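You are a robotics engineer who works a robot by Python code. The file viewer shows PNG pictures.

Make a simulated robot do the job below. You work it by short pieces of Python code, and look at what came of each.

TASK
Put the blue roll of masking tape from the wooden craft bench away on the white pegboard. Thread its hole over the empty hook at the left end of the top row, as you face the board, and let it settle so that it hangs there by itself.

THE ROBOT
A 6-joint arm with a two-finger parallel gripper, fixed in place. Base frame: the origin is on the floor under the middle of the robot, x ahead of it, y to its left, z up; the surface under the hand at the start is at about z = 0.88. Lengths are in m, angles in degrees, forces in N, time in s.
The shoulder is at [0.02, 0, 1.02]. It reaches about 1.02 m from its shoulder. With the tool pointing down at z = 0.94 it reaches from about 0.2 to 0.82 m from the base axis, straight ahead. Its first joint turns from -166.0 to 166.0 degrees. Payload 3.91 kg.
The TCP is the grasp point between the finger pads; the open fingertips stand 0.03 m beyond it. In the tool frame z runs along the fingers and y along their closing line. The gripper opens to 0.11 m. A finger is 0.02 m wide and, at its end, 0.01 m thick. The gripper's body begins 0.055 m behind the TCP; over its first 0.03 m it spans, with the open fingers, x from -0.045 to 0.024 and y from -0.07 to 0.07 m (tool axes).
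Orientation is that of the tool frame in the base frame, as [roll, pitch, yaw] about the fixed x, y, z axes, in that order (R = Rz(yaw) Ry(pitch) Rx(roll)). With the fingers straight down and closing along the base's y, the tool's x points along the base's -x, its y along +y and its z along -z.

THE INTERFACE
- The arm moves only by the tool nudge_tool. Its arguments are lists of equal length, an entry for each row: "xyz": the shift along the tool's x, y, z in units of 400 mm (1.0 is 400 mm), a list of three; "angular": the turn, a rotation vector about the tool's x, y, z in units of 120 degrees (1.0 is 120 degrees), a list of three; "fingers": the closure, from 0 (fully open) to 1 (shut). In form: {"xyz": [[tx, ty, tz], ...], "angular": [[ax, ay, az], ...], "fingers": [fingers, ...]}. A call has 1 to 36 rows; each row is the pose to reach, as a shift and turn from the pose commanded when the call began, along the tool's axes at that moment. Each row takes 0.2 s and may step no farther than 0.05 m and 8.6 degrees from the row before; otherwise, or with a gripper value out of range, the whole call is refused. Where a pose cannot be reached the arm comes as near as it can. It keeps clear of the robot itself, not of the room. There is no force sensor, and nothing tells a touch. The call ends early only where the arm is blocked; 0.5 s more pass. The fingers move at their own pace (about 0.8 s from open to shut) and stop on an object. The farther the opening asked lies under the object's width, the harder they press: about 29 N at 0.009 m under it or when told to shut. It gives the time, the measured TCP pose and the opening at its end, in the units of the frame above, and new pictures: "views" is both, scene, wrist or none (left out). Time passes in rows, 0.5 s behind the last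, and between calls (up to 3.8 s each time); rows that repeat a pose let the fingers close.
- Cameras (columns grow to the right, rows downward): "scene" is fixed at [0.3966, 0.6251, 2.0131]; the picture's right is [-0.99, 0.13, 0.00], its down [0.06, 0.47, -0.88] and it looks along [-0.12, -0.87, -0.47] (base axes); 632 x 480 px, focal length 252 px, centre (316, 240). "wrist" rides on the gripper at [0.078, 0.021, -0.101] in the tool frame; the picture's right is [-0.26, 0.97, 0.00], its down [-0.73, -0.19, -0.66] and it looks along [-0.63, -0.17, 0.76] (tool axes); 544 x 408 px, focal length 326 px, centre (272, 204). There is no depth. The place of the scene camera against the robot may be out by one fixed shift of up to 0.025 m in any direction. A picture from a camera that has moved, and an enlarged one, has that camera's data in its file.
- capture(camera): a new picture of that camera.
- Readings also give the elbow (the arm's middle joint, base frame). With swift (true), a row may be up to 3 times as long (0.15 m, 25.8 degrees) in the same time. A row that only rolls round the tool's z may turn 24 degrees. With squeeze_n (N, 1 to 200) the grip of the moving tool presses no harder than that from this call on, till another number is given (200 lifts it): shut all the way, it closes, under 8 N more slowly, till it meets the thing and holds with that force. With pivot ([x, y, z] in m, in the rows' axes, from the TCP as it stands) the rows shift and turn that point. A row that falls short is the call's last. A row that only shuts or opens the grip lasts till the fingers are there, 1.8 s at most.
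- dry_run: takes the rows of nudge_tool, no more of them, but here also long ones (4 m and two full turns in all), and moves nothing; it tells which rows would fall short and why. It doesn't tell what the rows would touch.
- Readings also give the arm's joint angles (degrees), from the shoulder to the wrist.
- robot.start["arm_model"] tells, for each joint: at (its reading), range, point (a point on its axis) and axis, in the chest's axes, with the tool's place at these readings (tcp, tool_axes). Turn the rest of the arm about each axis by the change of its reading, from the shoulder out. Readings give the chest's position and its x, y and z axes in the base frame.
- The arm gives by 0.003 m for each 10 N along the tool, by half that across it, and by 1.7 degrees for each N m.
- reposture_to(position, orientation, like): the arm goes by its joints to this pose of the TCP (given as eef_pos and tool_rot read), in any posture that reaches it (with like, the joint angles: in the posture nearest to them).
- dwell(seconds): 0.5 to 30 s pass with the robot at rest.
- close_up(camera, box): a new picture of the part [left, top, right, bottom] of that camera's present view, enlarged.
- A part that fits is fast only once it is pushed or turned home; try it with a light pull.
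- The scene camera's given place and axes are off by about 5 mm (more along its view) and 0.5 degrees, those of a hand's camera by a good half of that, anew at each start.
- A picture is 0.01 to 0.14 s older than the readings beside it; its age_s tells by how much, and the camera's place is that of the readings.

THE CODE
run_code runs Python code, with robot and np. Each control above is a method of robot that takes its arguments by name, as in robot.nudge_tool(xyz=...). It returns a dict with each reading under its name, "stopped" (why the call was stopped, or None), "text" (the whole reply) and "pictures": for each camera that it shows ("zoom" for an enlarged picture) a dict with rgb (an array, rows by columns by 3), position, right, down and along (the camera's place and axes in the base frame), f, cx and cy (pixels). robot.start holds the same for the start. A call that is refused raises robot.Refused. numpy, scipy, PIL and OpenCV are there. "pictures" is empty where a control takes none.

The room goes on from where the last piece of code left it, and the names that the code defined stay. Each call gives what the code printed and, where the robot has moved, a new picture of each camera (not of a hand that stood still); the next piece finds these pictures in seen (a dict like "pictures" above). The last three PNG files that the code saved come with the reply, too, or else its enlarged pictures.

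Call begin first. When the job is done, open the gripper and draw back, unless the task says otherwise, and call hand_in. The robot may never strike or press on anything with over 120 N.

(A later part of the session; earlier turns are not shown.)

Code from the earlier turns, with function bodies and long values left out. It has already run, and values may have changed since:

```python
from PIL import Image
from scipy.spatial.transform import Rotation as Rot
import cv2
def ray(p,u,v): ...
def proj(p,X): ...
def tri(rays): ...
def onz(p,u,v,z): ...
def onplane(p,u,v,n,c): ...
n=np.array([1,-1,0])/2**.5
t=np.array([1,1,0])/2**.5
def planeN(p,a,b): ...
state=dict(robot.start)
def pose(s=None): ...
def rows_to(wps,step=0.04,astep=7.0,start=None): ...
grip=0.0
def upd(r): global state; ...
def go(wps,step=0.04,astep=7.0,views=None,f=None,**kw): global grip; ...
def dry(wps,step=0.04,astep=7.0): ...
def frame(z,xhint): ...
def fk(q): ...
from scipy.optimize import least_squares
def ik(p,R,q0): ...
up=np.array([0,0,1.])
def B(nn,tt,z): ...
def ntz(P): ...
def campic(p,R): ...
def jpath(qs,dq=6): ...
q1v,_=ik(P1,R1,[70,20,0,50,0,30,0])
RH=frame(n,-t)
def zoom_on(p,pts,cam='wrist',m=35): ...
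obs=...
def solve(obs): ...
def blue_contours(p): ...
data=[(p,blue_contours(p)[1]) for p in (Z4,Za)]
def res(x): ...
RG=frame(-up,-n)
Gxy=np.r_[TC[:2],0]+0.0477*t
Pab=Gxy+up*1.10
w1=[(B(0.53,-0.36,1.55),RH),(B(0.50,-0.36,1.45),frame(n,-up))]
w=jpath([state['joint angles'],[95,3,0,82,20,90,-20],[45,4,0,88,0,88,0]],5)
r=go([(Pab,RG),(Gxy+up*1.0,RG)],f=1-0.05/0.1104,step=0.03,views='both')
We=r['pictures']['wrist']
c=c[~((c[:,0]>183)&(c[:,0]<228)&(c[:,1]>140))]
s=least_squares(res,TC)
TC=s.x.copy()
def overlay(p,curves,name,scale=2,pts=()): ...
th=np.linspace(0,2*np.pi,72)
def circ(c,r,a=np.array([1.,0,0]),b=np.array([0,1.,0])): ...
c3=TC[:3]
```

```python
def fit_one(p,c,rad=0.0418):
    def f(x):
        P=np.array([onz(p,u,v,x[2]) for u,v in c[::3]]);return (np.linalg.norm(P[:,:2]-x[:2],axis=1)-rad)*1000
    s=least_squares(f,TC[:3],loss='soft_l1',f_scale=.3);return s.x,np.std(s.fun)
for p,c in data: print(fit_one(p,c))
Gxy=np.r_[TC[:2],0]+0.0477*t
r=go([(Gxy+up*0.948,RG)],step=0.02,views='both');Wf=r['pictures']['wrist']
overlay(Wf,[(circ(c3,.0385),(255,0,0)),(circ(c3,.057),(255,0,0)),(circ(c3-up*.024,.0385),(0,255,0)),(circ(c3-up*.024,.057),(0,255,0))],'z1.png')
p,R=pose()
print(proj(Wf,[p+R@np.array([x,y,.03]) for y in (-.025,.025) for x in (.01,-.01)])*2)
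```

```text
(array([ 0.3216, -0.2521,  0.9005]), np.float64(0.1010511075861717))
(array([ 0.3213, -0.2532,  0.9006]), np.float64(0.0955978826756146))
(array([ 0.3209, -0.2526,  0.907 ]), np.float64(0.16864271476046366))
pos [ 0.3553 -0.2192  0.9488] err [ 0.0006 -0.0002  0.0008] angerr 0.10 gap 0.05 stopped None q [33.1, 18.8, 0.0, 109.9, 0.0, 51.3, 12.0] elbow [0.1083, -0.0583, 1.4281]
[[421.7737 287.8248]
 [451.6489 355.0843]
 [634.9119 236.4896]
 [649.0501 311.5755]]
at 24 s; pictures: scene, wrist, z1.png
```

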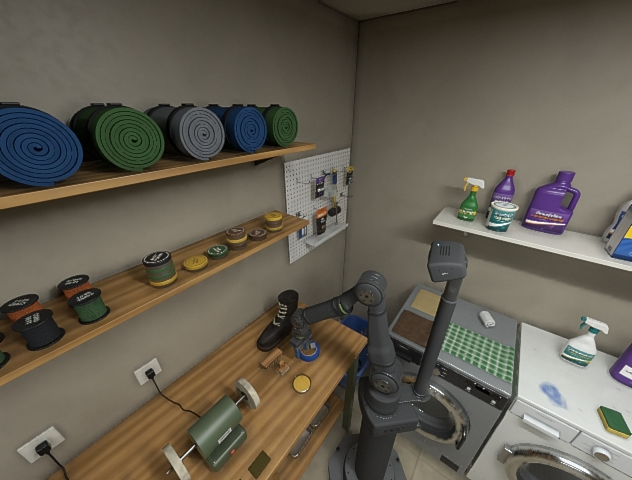

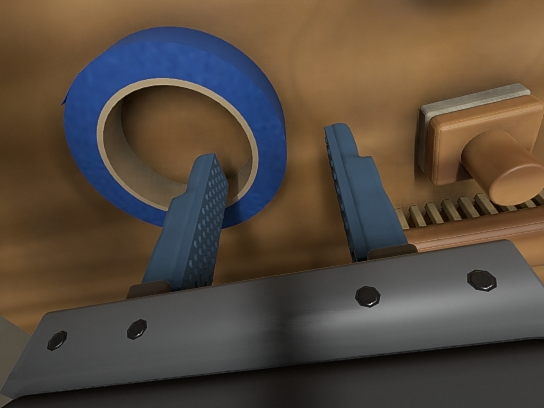

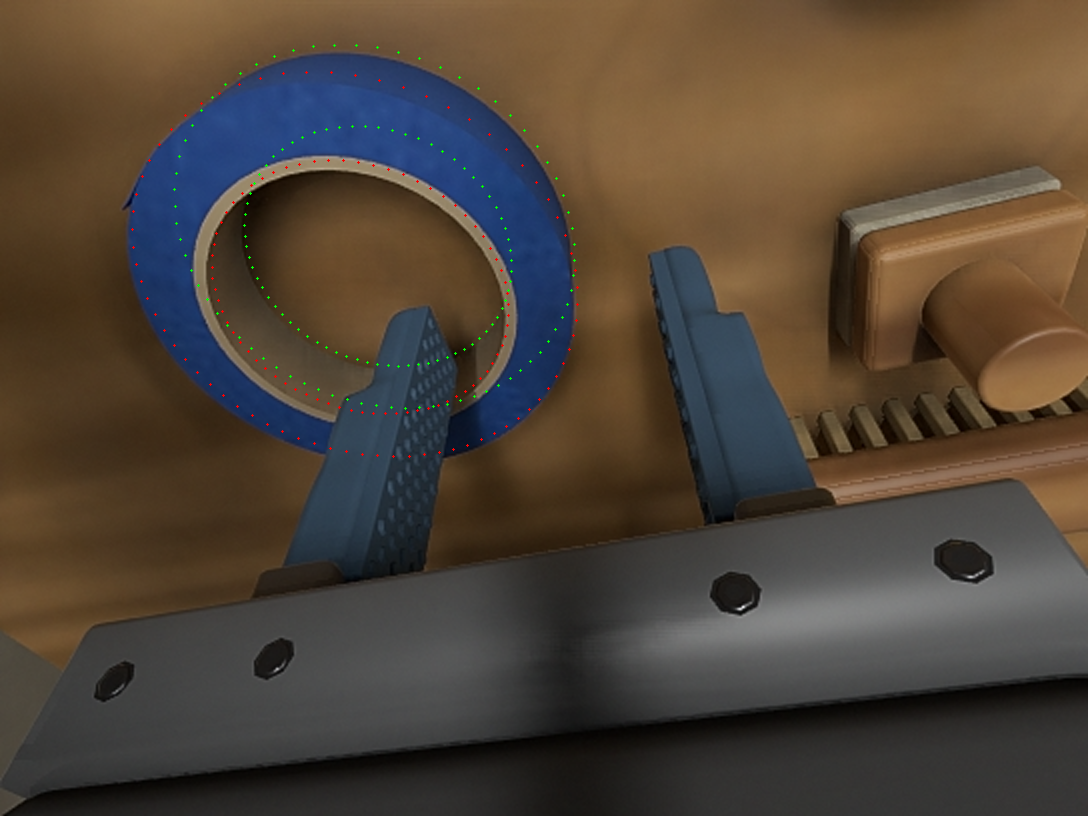

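```python
c=blue_contours(Wf)[1];c=c[~((c[:,0]>160)&(c[:,0]<235)&(c[:,1]>145))];data.append((Wf,c))
print(fit_one(Wf,c))
def corr(p,x):
    C=np.stack([p['right'],p['down'],p['along']],1);C2=C@Rot.from_rotvec(np.radians(x[:3])).as_matrix()
    q=dict(p);q.update(right=C2[:,0],down=C2[:,1],along=C2[:,2],position=p['position']+C@x[3:6]/1000);return q
def res2(x):
    o=[]
    for p,c in data:
        q=corr(p,x[4:])
        P=np.array([onz(q,u,v,x[2]) for u,v in c[::max(1,len(c)//40)]]);o.append((np.linalg.norm(P[:,:2]-x[:2],axis=1)-x[3])*1000/2)
    return np.r_[np.concatenate(o),x[4:7]/.3,x[7:]/3]
s=least_squares(res2,np.r_[TC,np.zeros(6)]);print(s.x,np.std(s.fun));cal=s.x[4:];TC2=s.x[:4]
q=corr(Wf,cal);c3=TC2[:3]
overlay(q,[(circ(c3,.038),(255,0,0)),(circ(c3,.056),(255,0,0)),(circ(c3-up*.024,.038),(0,255,0)),(circ(c3-up*.024,.056),(0,255,0))],'z1.png')
print(proj(q,[p+R@np.array([x,y,.03]) for y in (-.025,.025) for x in (.01,-.01)])*2 if isinstance(p,np.ndarray) else proj(q,[pose()[0]+pose()[1]@np.array([x,y,.03]) for y in (-.025,.025) for x in (.01,-.01)])*2)
```

```text
Traceback (most recent call last):
  File "code20", line 3, in <module>
    print(fit_one(Wf,c))
          ~~~~~~~^^^^^^
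  File "code19", line 5, in fit_one
    s=least_squares(f,TC[:3],loss='soft_l1',f_scale=.3);return s.x,np.std(s.fun)
  File "code19", line 4, in f
    P=np.array([onz(p,u,v,x[2]) for u,v in c[::3]]);return (np.linalg.norm(P[:,:2]-x[:2],axis=1)-rad)*1000
                                                                           ~^^^^^^
IndexError: too many indices for array: array is 1-dimensional, but 2 were indexed
at 24 s; pictures: none, as the robot has not moved
```

```python
data.pop()
im=Wf['rgb'].astype(int);m=((im[...,2]-im[...,0]>12)).astype(np.uint8)
pts=[]
cc=np.array([180,140.])
for a in np.radians(np.r_[np.arange(-230,40,4)]):
    d=np.array([np.cos(a),np.sin(a)])
    for rr in np.arange(45,100,.25):
        u,v=cc+d*rr
        if m[int(v),int(u)]: pts.append((u,v));break
c=np.array(pts);c=c[~((c[:,0]>160)&(c[:,0]<235)&(c[:,1]>145))];data.append((Wf,c));print(len(c))
print(fit_one(Wf,c))
def corr(p,x):
    C=np.stack([p['right'],p['down'],p['along']],1);C2=C@Rot.from_rotvec(np.radians(x[:3])).as_matrix()
    q=dict(p);q.update(right=C2[:,0],down=C2[:,1],along=C2[:,2],position=p['position']+C@x[3:6]/1000);return q
def res2(x):
    o=[]
    for p,c in data:
        q=corr(p,x[4:])
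        P=np.array([onz(q,u,v,x[2]) for u,v in c[::max(1,len(c)//40)]]);o.append((np.linalg.norm(P[:,:2]-x[:2],axis=1)-x[3])*1000/2)
    return np.r_[np.concatenate(o),x[4:7]/.3,x[7:]/3]
s=least_squares(res2,np.r_[TC,np.zeros(6)]);print(s.x,np.std(s.fun));cal=s.x[4:];TC2=s.x[:4]
q=corr(Wf,cal);c3=TC2[:3]
overlay(q,[(circ(c3,.038),(255,0,0)),(circ(c3,.056),(255,0,0)),(circ(c3-up*.024,.038),(0,255,0)),(circ(c3-up*.024,.056),(0,255,0))],'z1.png')
print(proj(q,[pose()[0]+pose()[1]@np.array([x,y,.03]) for y in (-.025,.025) for x in (.01,-.01)])*2)
```

```text
66
(array([ 0.321 , -0.2545,  0.9045]), np.float64(0.10759873924727295))
[ 0.3171 -0.2509  0.907   0.0415 -0.0958  0.0064 -0.0393 -2.2929 -2.7295
 -2.9645] 0.1933904188959483
[[433.7716 300.4631]
 [462.1818 365.5252]
 [643.381  251.0854]
 [656.5183 323.568 ]]
at 24 s; pictures: z1.png
```

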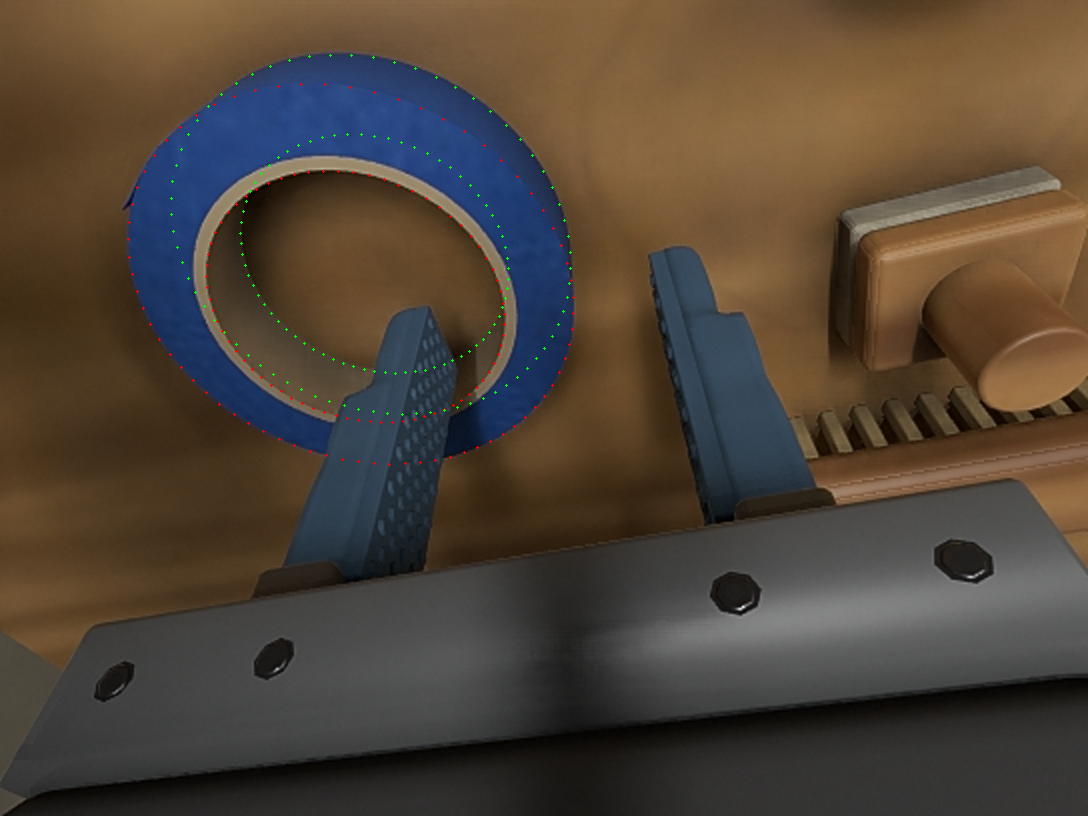

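```python
Cxy=np.array([0.3176,-0.2513,0]);Gxy=Cxy+0.047*t
r=go([(Gxy+up*0.948,RG),(Gxy+up*0.9155,RG)],step=0.01,views='both');Wg=r['pictures']['wrist']
q=corr(Wg,cal)
overlay(q,[(circ(c3,.038),(255,0,0)),(circ(c3,.056),(255,0,0)),(circ(c3-up*.024,.038),(0,255,0)),(circ(c3-up*.024,.056),(0,255,0))],'z1.png')
```

```text
pos [ 0.3519 -0.2186  0.9158] err [ 0.0011 -0.0005  0.0003] angerr 0.10 gap 0.05 stopped None q [33.4, 22.0, 0.0, 112.0, 0.0, 46.0, 11.7] elbow [0.126, -0.0728, 1.4222]
at 26 s; pictures: scene, wrist, z1.png
```

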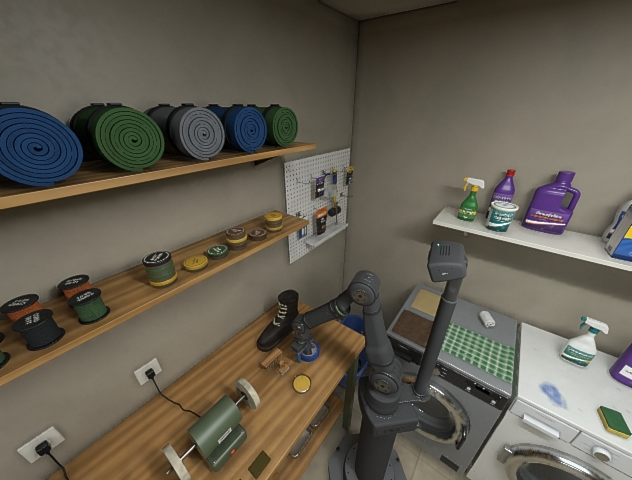

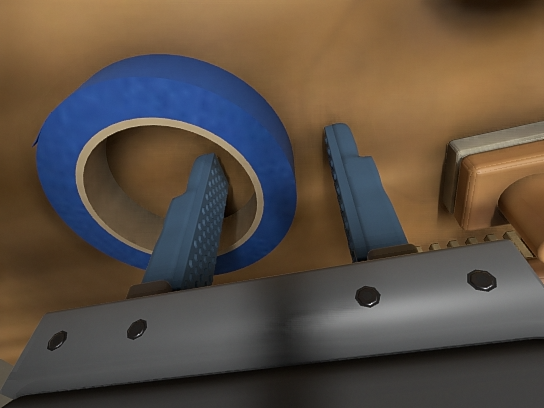

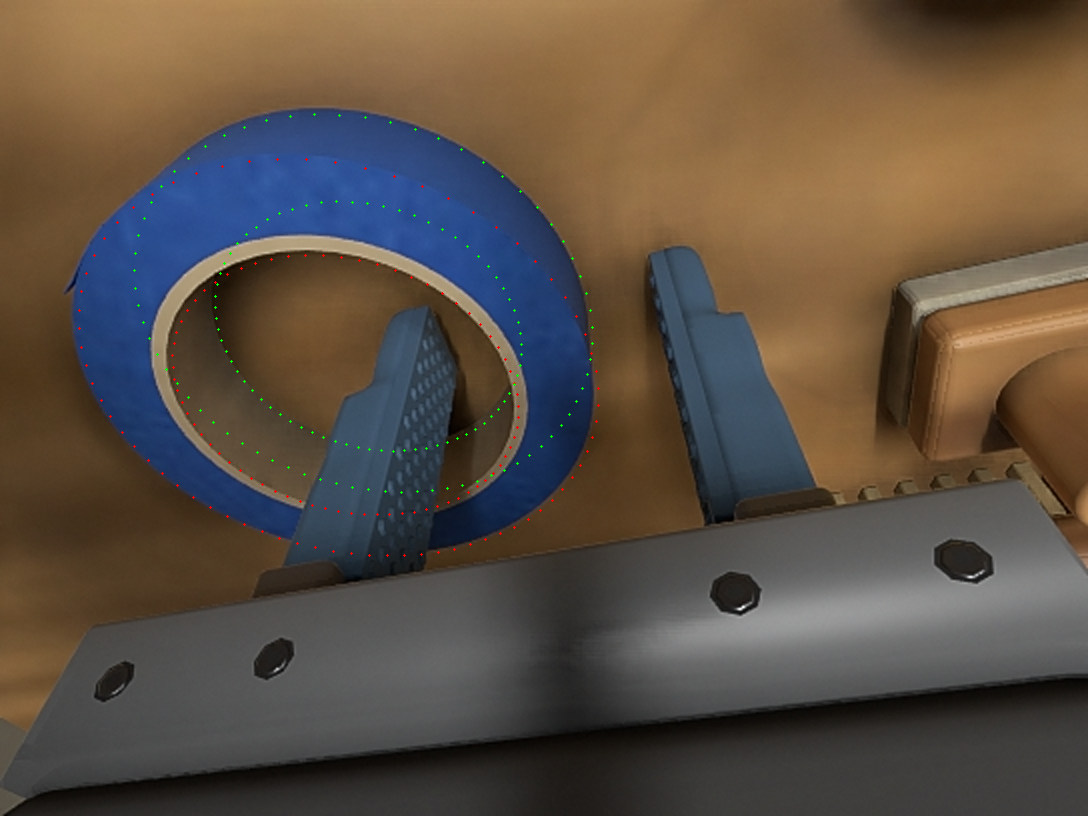

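```python
def hold(fs,views='both',shift=None,**kw):
    global grip
    p,R=pose();sh=np.zeros(3) if shift is None else R.T@np.array(shift)/0.4
    r=robot.nudge_tool(xyz=[sh.tolist()]*len(fs),angular=[[0,0,0]]*len(fs),fingers=[float(f) for f in fs],views=views,**kw)
    grip=float(fs[-1]);upd(r);print(r['text']);return r
r=hold([grip,.6,.66,.72,.78,.84,.9,1,1,1],shift=-0.002*t-0.001*n)
```

```text
time: 28.6
eef_pos: [0.3503, -0.2203, 0.9161]
tool_rot: [-180.0, 0.0, 134.9]
finger_gap: 0.0152
joint angles: [33.6, 22.0, 0.0, 112.0, 0.0, 46.0, 11.5]
elbow: [0.1287, -0.0713, 1.4206]
joints allow a turn about the tool's z of: [160.0, -180.0]
chest position: [-0.0006, -0.0003, 1.0203]
chest axes: [[1.0, 0.0, 0.0], [0.0, 1.0, 0.0], [0.0, 0.0, 1.0]]
at 29 s; pictures: scene, wrist
```

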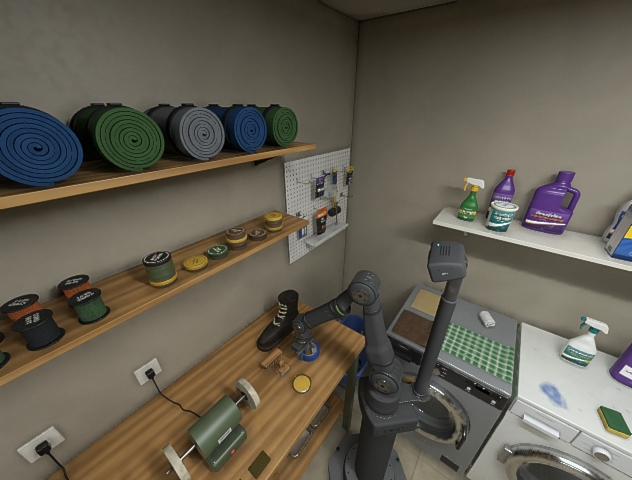

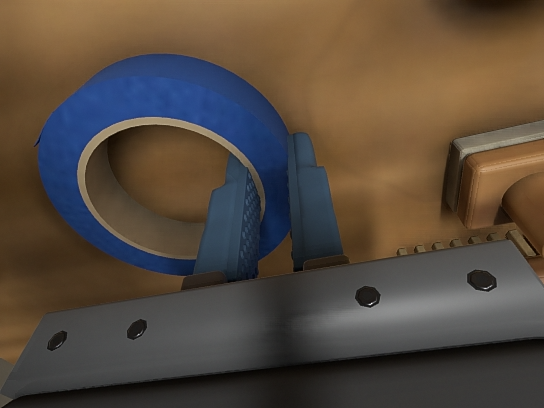

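```python
Wh=r['pictures']['wrist']
p,R=pose()
r=go([(p+up*0.02,RG),(p+up*0.10,RG)],step=0.015,views='both');Wi=r['pictures']['wrist']
```

```text
pos [ 0.3488 -0.2209  1.0157] err [-0.0015 -0.0006 -0.0004] angerr 0.32 gap 0.0152 stopped None q [33.8, 12.0, 0.0, 106.4, 0.2, 61.6, 10.7] elbow [0.0682, -0.0296, 1.4371]
at 31 s; pictures: scene, wrist
```

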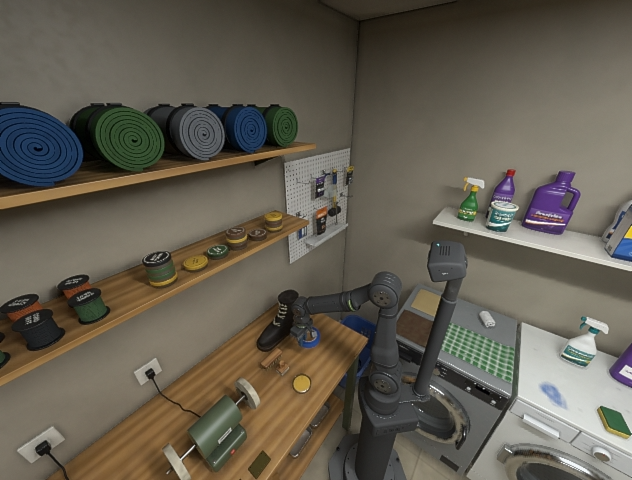

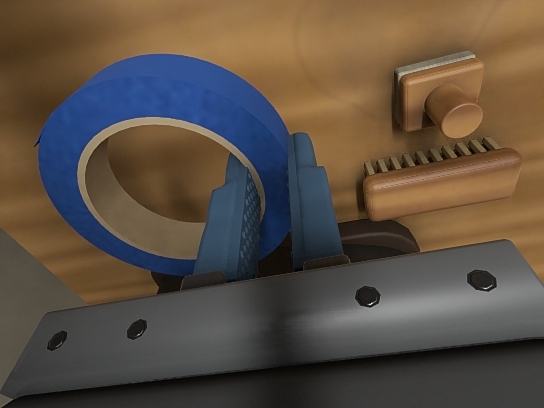

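```python
p,R=pose()
r=go([(np.r_[p[:2],1.2],RG)],step=0.03,views='none')
w=jpath([state['joint angles'],[95,3,0,82,20,90,-20],q1v],4)
for P,R in w[::3]:print(ntz(P),ntz(P+R@np.array([0,-.047,.022])))
d=dry(w,step=0.048,astep=8.4)
```

```text
pos [ 0.3472 -0.2204  1.2011] err [-0.0016  0.0005  0.0011] angerr 0.33 gap 0.0152 stopped None q [34.0, 3.3, 0.0, 87.3, 0.2, 89.2, 11.2] elbow [0.0137, 0.0023, 1.4394]
[0.4059 0.0681 1.2046] [0.4043 0.0217 1.1814]
[0.4132 0.0023 1.2127] [ 0.4077 -0.0422  1.1866]
[ 0.4097 -0.0648  1.2218] [ 0.401  -0.1071  1.1929]
[ 0.3948 -0.1314  1.2318] [ 0.3838 -0.1714  1.2006]
[ 0.3685 -0.1956  1.2426] [ 0.3559 -0.2337  1.2096]
[ 0.3312 -0.2554  1.2543] [ 0.3174 -0.2919  1.2201]
[ 0.3792 -0.2624  1.2771] [ 0.3793 -0.3009  1.2423]
[ 0.4212 -0.2734  1.3082] [ 0.4333 -0.3134  1.2773]
[ 0.4553 -0.2895  1.3452] [ 0.4758 -0.331   1.3217]
[ 0.4802 -0.3112  1.3853] [ 0.5049 -0.3545  1.3709]
[ 0.4955 -0.3386  1.4252] [ 0.5199 -0.3841  1.4199]
33 every row is in reach
at 32 s; pictures: scene, wrist
```

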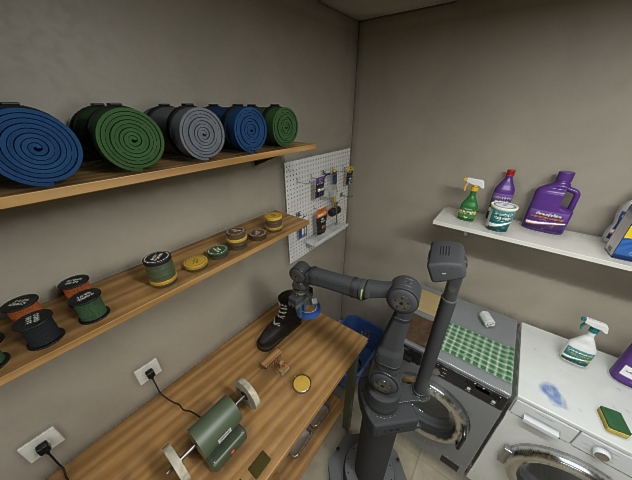

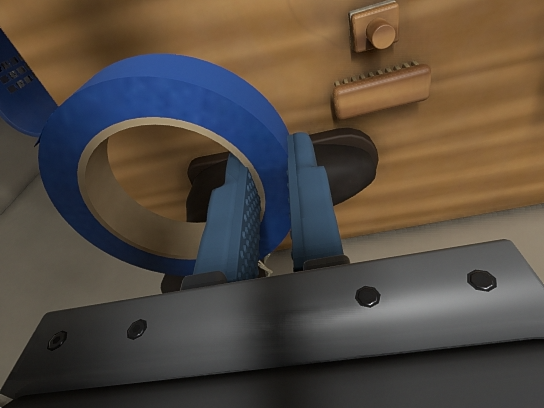

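```python
r=go(w,step=0.048,astep=8.4,views='none')
r=go([(B(0.53,-0.36,1.53),frame(n,-up-0.6*t)),(B(0.56,-0.335,1.57),RH)],astep=5,views='both');Wj=r['pictures']['wrist']
```

```text
pos [ 0.1043 -0.6084  1.4514] err [ 0.0048 -0.0002  0.0012] angerr 0.38 gap 0.0152 stopped None q [97.6, 13.2, 0.0, 70.3, 84.8, 52.9, -81.9] elbow [0.0107, -0.0664, 1.4367]
pos [ 0.1582 -0.6319  1.5689] err [-0.0009  0.001  -0.0011] angerr 0.30 gap 0.0152 stopped None q [90.8, 19.6, 0.0, 45.4, 67.9, 50.7, -147.2] elbow [0.0172, -0.1136, 1.4269]
at 44 s; pictures: scene, wrist
```

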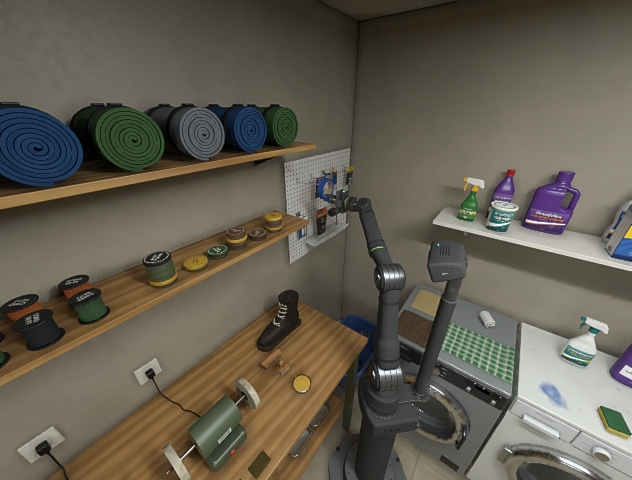

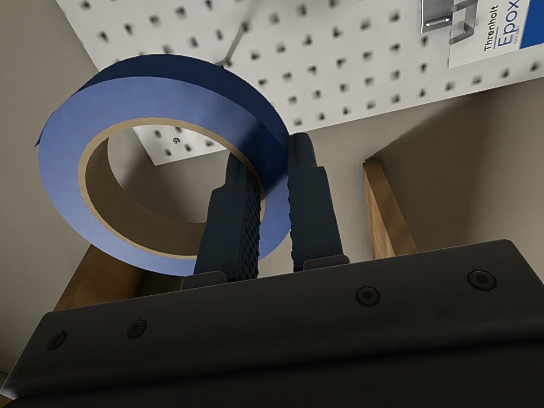

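```python
Hc=solve({k:[(corr(a[0],cal),a[1],a[2]) for a in v] for k,v in obs.items()})
im=Wj['rgb'].astype(int);m=((im[...,2]-im[...,0]>8)).astype(np.uint8)
pts=[];cc=np.array([165,185.])
for a in np.radians(np.arange(-285,-20,4)):
    d=np.array([np.cos(a),np.sin(a)])
    for rr in np.arange(55,110,.25):
        u,v=cc+d*rr
        if m[int(v),int(u)]: pts.append((u,v));break
c=np.array(pts);c=c[~((c[:,0]>190)&(c[:,1]>145))]
p,R=pose();q=corr(Wj,cal)
def f(x):
    ax=R@np.array([x[3],x[4],1]);ax/=np.linalg.norm(ax);C=p+R@x[:3]
    P=np.array([onplane(q,u,v,ax,C@ax) for u,v in c]);return np.r_[(np.linalg.norm(P-C,axis=1)-.0415)*1000,x[3:]*10]
s=least_squares(f,[0,-.047,.01,0,0],loss='soft_l1',f_scale=.3);print(s.x,np.std(s.fun));RC=s.x[:3]
def show(W,name='z1.png',Hk=None):
    p,R=pose();q=corr(W,cal);C=p+R@RC;a,b=R[:,0],R[:,1];z=R[:,2]
    Hk=Hk or Hc
    hl=np.vstack([np.linspace(Hk['root'],Hk['bend'],25),np.linspace(Hk['bend'],Hk['tip'],8)])
    overlay(q,[(circ(C,.038,a,b),(255,0,0)),(circ(C,.056,a,b),(255,0,0)),(circ(C+z*.024,.038,a,b),(0,255,0)),(circ(C+z*.024,.056,a,b),(0,255,0)),(hl,(255,255,0))],name)
    print('roll near-face centre',ntz(C))
show(Wj)
```

```text
root [ 0.3147 -0.779   1.624 ] [ 0.7733 -0.3283  1.624 ] [0.6958 0.6091 0.1527]
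bend [ 0.2563 -0.7218  1.6276] [ 0.6916 -0.3292  1.6276] [0.0237 0.2293 0.2506]
tip [ 0.2512 -0.7167  1.6456] [ 0.6844 -0.3292  1.6456] [0.6088 0.3623 0.2932]
screw [ 0.3627 -0.7371  1.7021] [ 0.7776 -0.2648  1.7021] [0.3434 0.1672 0.4281]
[-0.0005 -0.0502  0.0122 -0.0067 -0.0041] 0.17183979328161994
roll near-face centre [ 0.5707 -0.3343  1.6191]
at 44 s; pictures: z1.png
```

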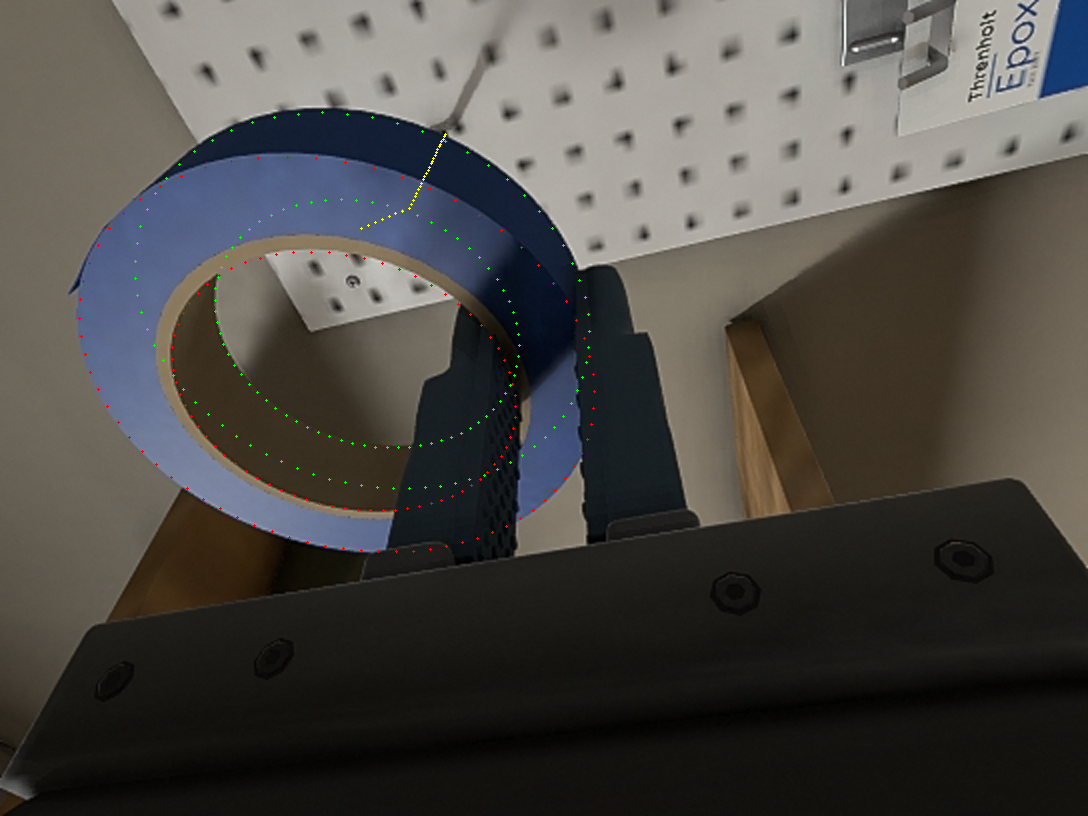

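```python
TT=-0.329
r=go([(B(0.60,TT,1.577),RH),(B(0.632,TT,1.577),RH)],step=0.012,views='both');Wk=r['pictures']['wrist']
show(Wk)
d=dry([(B(0.695,TT,1.577),RH),(B(0.712,TT,1.556),RH),(B(0.712,TT,1.545),RH)],step=0.008)
Zs=zoom_on(r['pictures']['scene'],np.array([Hc['root'],B(0.62,TT,1.55),B(0.65,TT,1.68)]),'scene',m=14);Image.fromarray(Zs['rgb']).save('z2.png')
```

```text
pos [ 0.2148 -0.6792  1.5774] err [0.0005 0.0003 0.0004] angerr 0.22 gap 0.0152 stopped None q [84.7, 28.6, 0.0, 31.3, 58.7, 48.4, -137.4] elbow [0.0374, -0.1762, 1.4023]
roll near-face centre [ 0.6444 -0.3281  1.6276]
14 every row is in reach
at 45 s; pictures: scene, wrist, z1.png, z2.png
```

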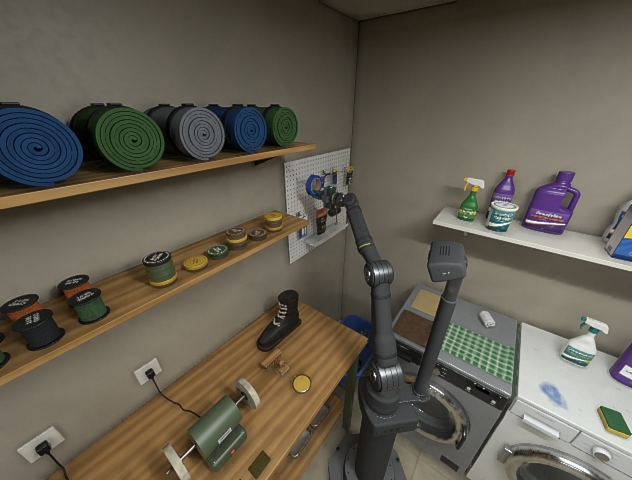

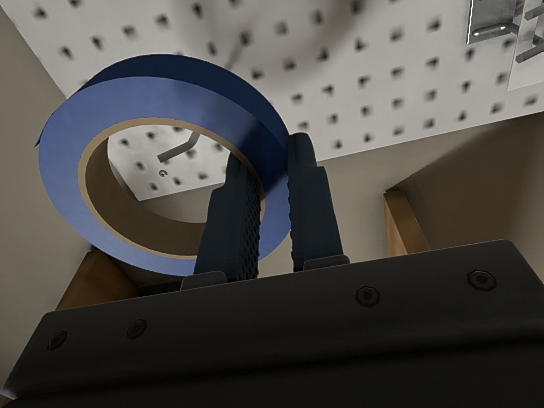

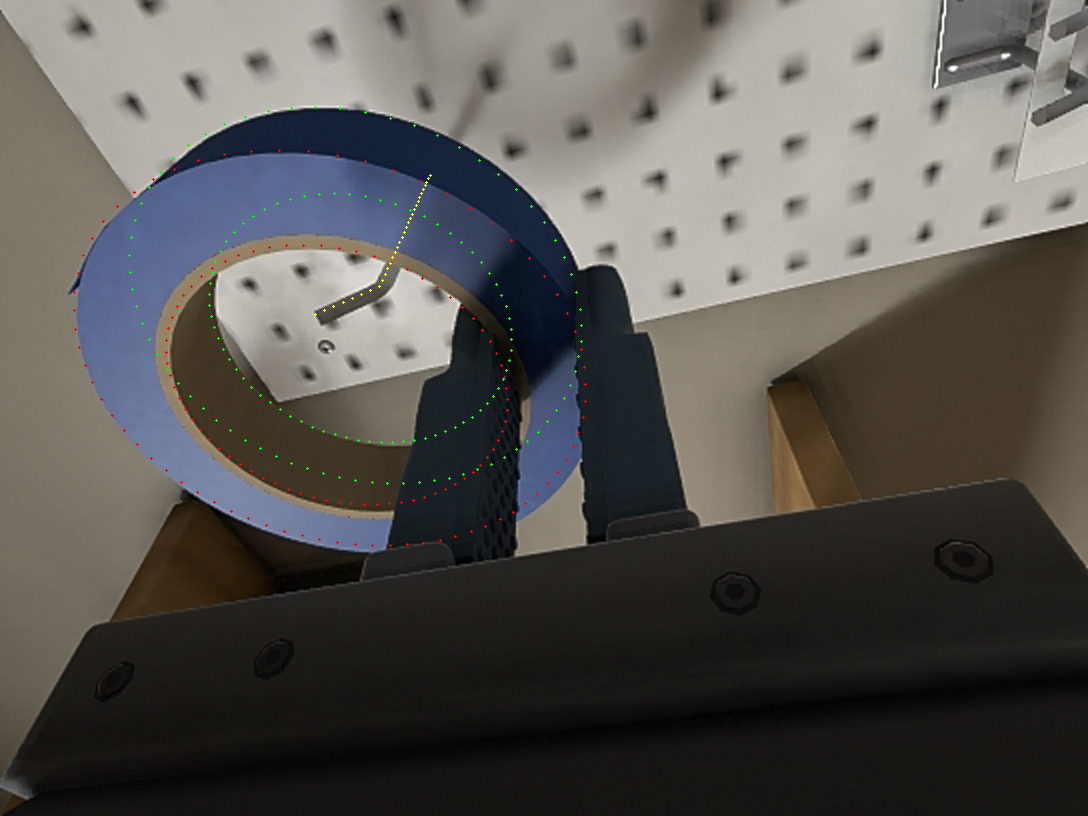

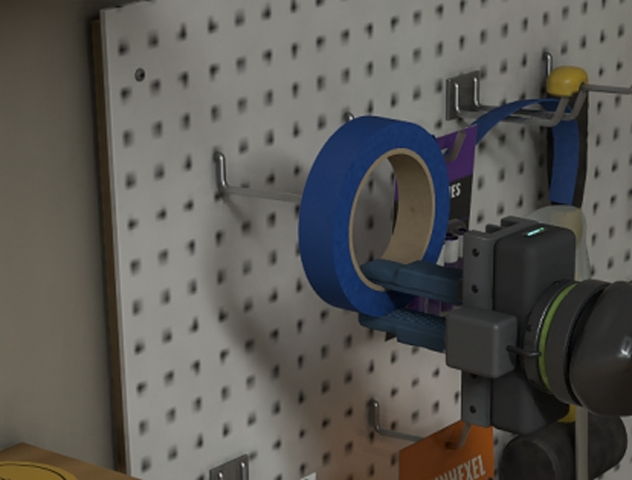

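```python
r=go([(B(0.668,TT,1.577),RH)],step=0.007,views='both');Wl=r['pictures']['wrist']
show(Wl)
Zs=zoom_on(r['pictures']['scene'],np.array([Hc['root'],B(0.62,TT,1.55),B(0.65,TT,1.68)]),'scene',m=14);Image.fromarray(Zs['rgb']).save('z2.png')
```

```text
pos [ 0.2381 -0.7053  1.5785] err [-0.0016 -0.0003  0.0015] angerr 0.17 gap 0.0152 stopped None q [82.5, 34.8, 0.0, 21.7, 54.3, 48.5, -132.8] elbow [0.0484, -0.2128, 1.3812]
roll near-face centre [ 0.6792 -0.3298  1.6287]
at 47 s; pictures: scene, wrist, z1.png, z2.png
```

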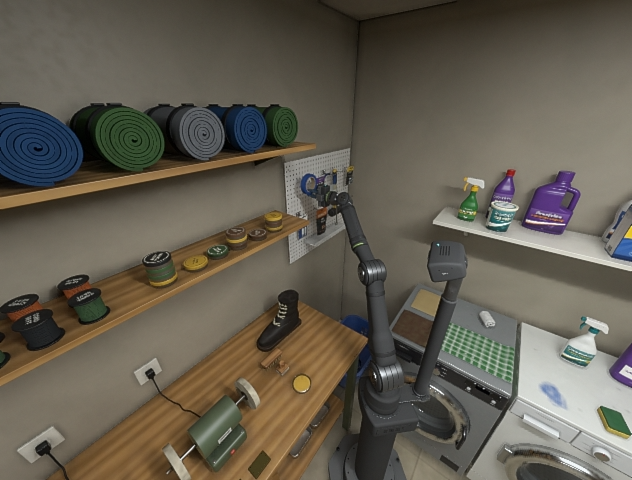

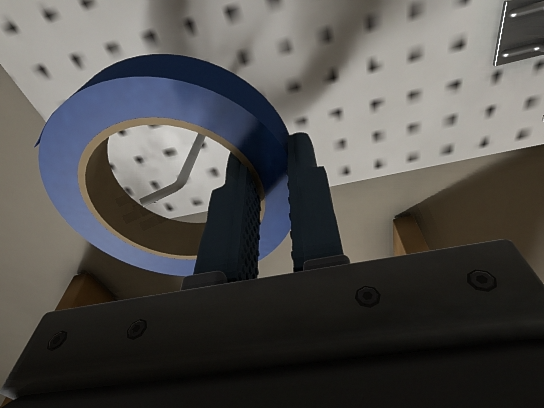

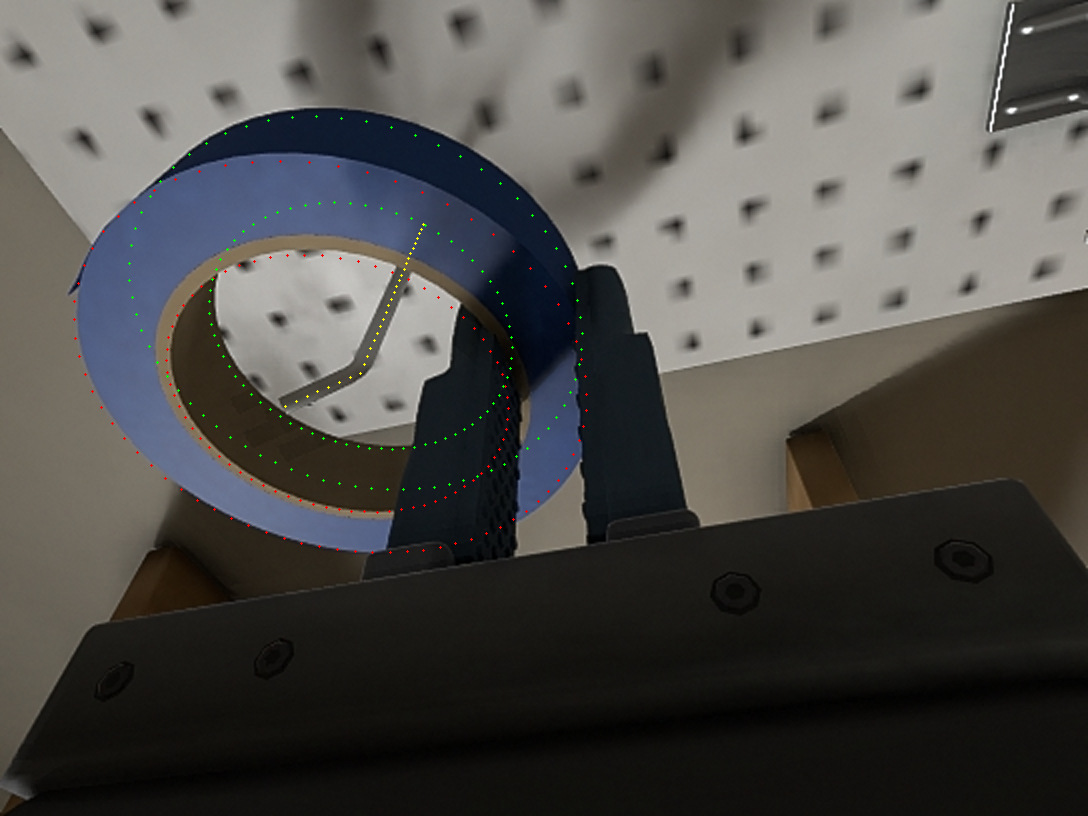

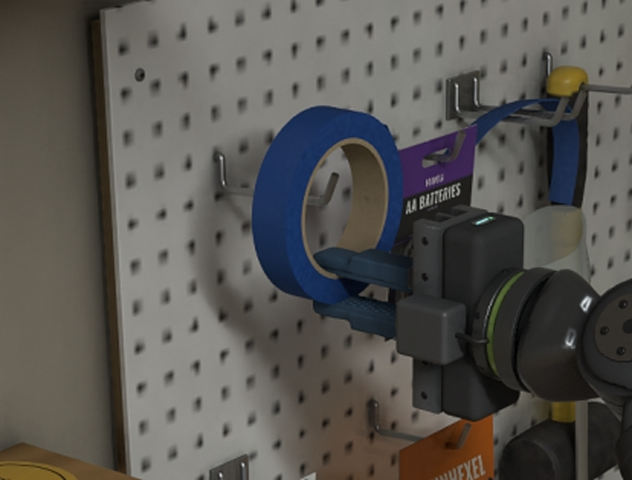

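```python
r=go([(B(0.695,TT,1.575),RH),(B(0.712,TT,1.557),RH)],step=0.006,views='both');Wm=r['pictures']['wrist']
show(Wm)
Zs=zoom_on(r['pictures']['scene'],np.array([Hc['root'],B(0.62,TT,1.55),B(0.65,TT,1.68)]),'scene',m=14);Image.fromarray(Zs['rgb']).save('z2.png')
```

```text
pos [ 0.271  -0.7359  1.5562] err [ 0.0002  0.0002 -0.0008] angerr 0.10 gap 0.0152 stopped None q [79.8, 40.6, 0.0, 15.7, 51.5, 46.8, -130.8] elbow [0.065, -0.2479, 1.3553]
roll near-face centre [ 0.7242 -0.3283  1.6064]
at 49 s; pictures: scene, wrist, z1.png, z2.png
```

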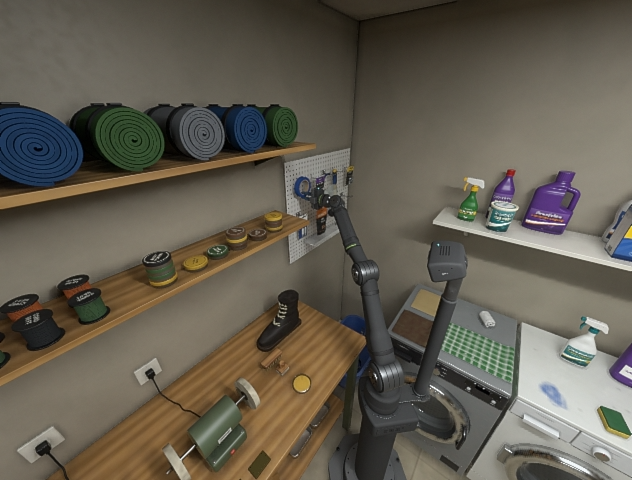

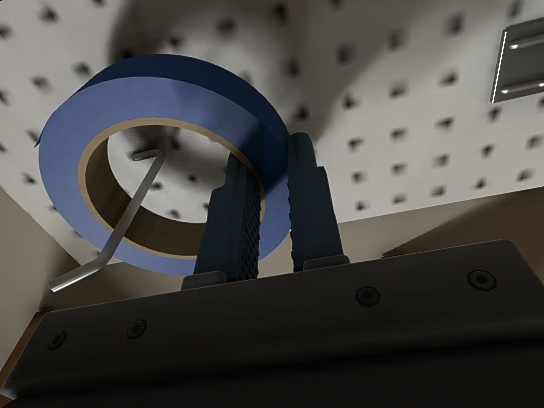

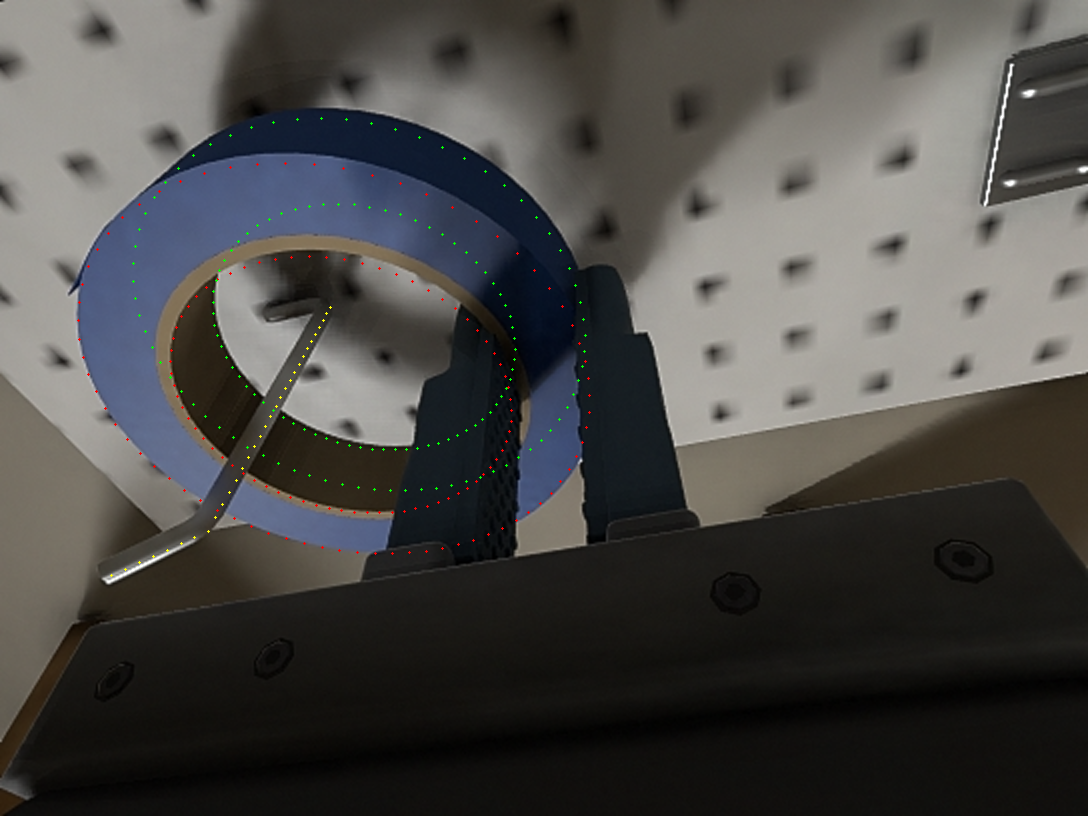

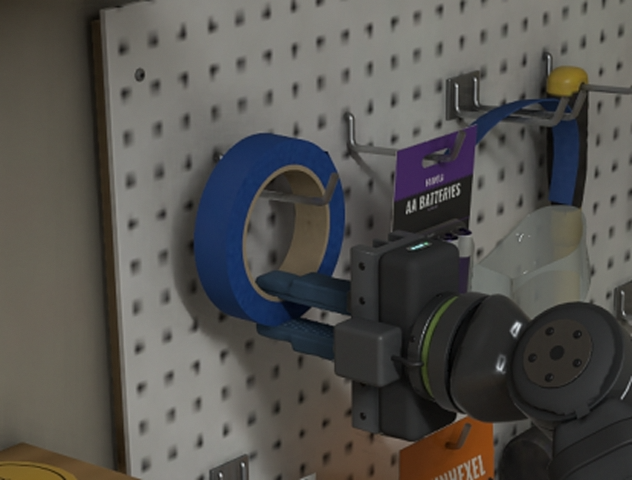

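```python
o2={'tip':[(Wk,159.5,159.5),(Wl,140.5,201.5),(Wm,52,287.5)],'bend':[(Wk,191,145),(Wl,180,184),(Wm,102.5,260.5)]}
H2=solve({k:[(corr(a[0],cal),a[1],a[2]) for a in v] for k,v in o2.items()})
r=go([(B(0.712,TT,1.5455),RH)],step=0.003,views='both');Wn=r['pictures']['wrist']
show(Wn)
Zs=zoom_on(r['pictures']['scene'],np.array([Hc['root'],B(0.62,TT,1.55),B(0.65,TT,1.68)]),'scene',m=14);Image.fromarray(Zs['rgb']).save('z2.png')
Zn=robot.close_up(camera='wrist',box=[20,120,220,270])['pictures']['zoom'];Image.fromarray(np.clip(Zn['rgb']*1.8,0,255).astype(np.uint8)).save('z3.png')
```

```text
tip [ 0.2507 -0.7166  1.6457] [ 0.684  -0.3294  1.6457] [1.8105 0.9827 0.8803]
bend [ 0.2595 -0.7231  1.6291] [ 0.6948 -0.3278  1.6291] [1.5377 0.5307 1.2792]
pos [ 0.2707 -0.7357  1.5458] err [-0.0001  0.0004  0.0003] angerr 0.17 gap 0.0152 stopped None q [79.8, 39.1, 0.0, 19.8, 53.5, 45.2, -133.7] elbow [0.0634, -0.2353, 1.3621]
roll near-face centre [ 0.7237 -0.3283  1.596 ]
at 50 s; pictures: scene, wrist, z1.png, z2.png, z3.png
```

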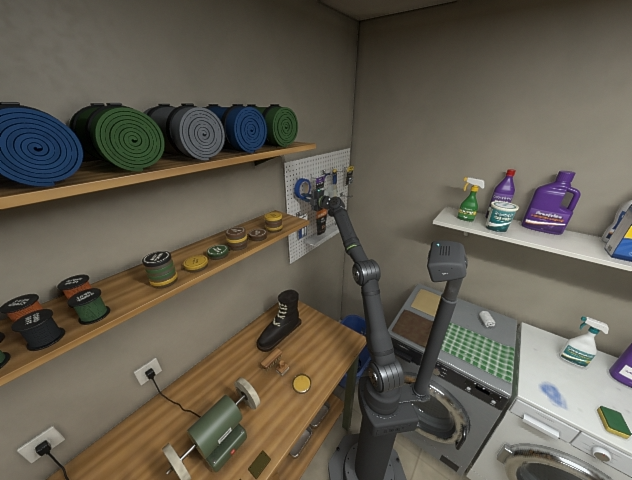

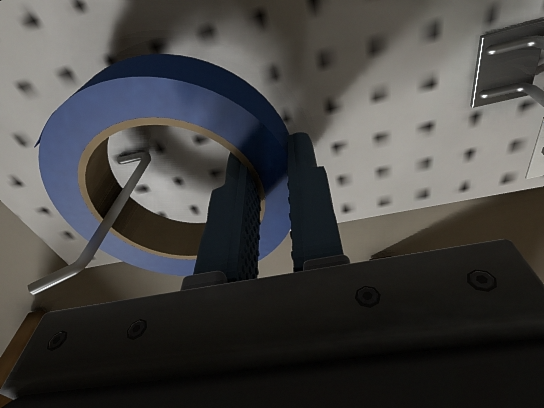

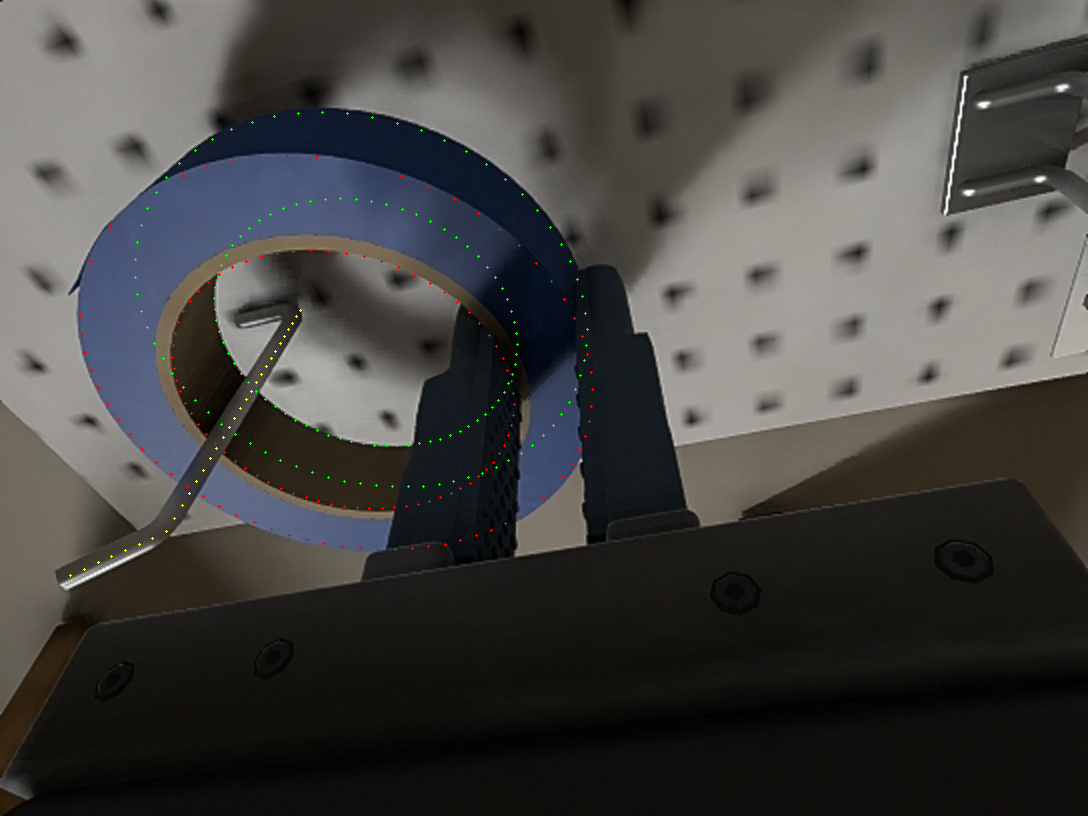

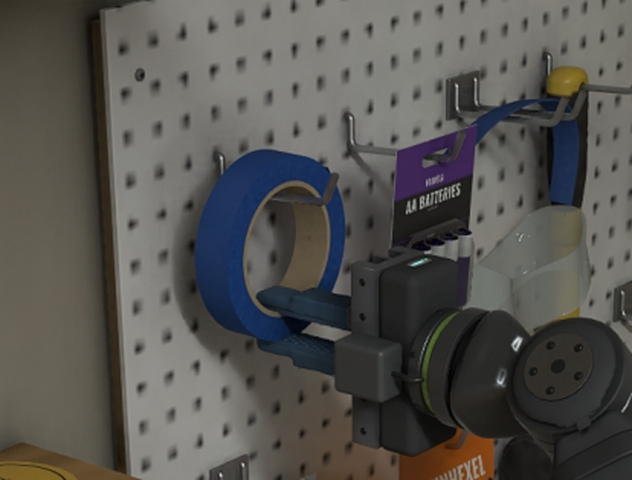

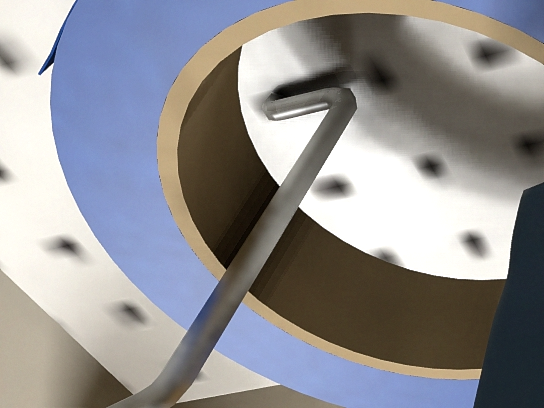

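```python
r=go([(B(0.712,TT,1.5425),RH)],step=0.002,views='none')
r=hold([.92,.88,.86,.84,.82,.8,.77,.73,.68,.62,.56,.55,.55,.55]);Wo=r['pictures']['wrist']
show(Wo)
Zs=zoom_on(r['pictures']['scene'],np.array([Hc['root'],B(0.62,TT,1.55),B(0.65,TT,1.68)]),'scene',m=14);Image.fromarray(Zs['rgb']).save('z2.png')
```

```text
pos [ 0.271  -0.7354  1.5423] err [ 0.0002  0.0007 -0.0002] angerr 0.30 gap 0.0152 stopped None q [79.8, 38.9, 0.0, 20.4, 53.5, 45.2, -133.6] elbow [0.0641, -0.2386, 1.3657]
time: 55.3
eef_pos: [0.2704, -0.7368, 1.5411]
tool_rot: [-90.2, 0.2, -134.8]
finger_gap: 0.0517
joint angles: [80.0, 39.1, 0.0, 20.4, 54.2, 45.5, -134.1]
elbow: [0.0631, -0.2374, 1.3664]
joints allow a turn about the tool's z of: [300.0, -30.0]
chest position: [-0.0006, -0.0003, 1.0203]
chest axes: [[1.0, 0.0, 0.0], [0.0, 1.0, 0.0], [0.0, 0.0, 1.0]]
roll near-face centre [ 0.7246 -0.3295  1.5912]
at 55 s; pictures: scene, wrist, z1.png, z2.png
```

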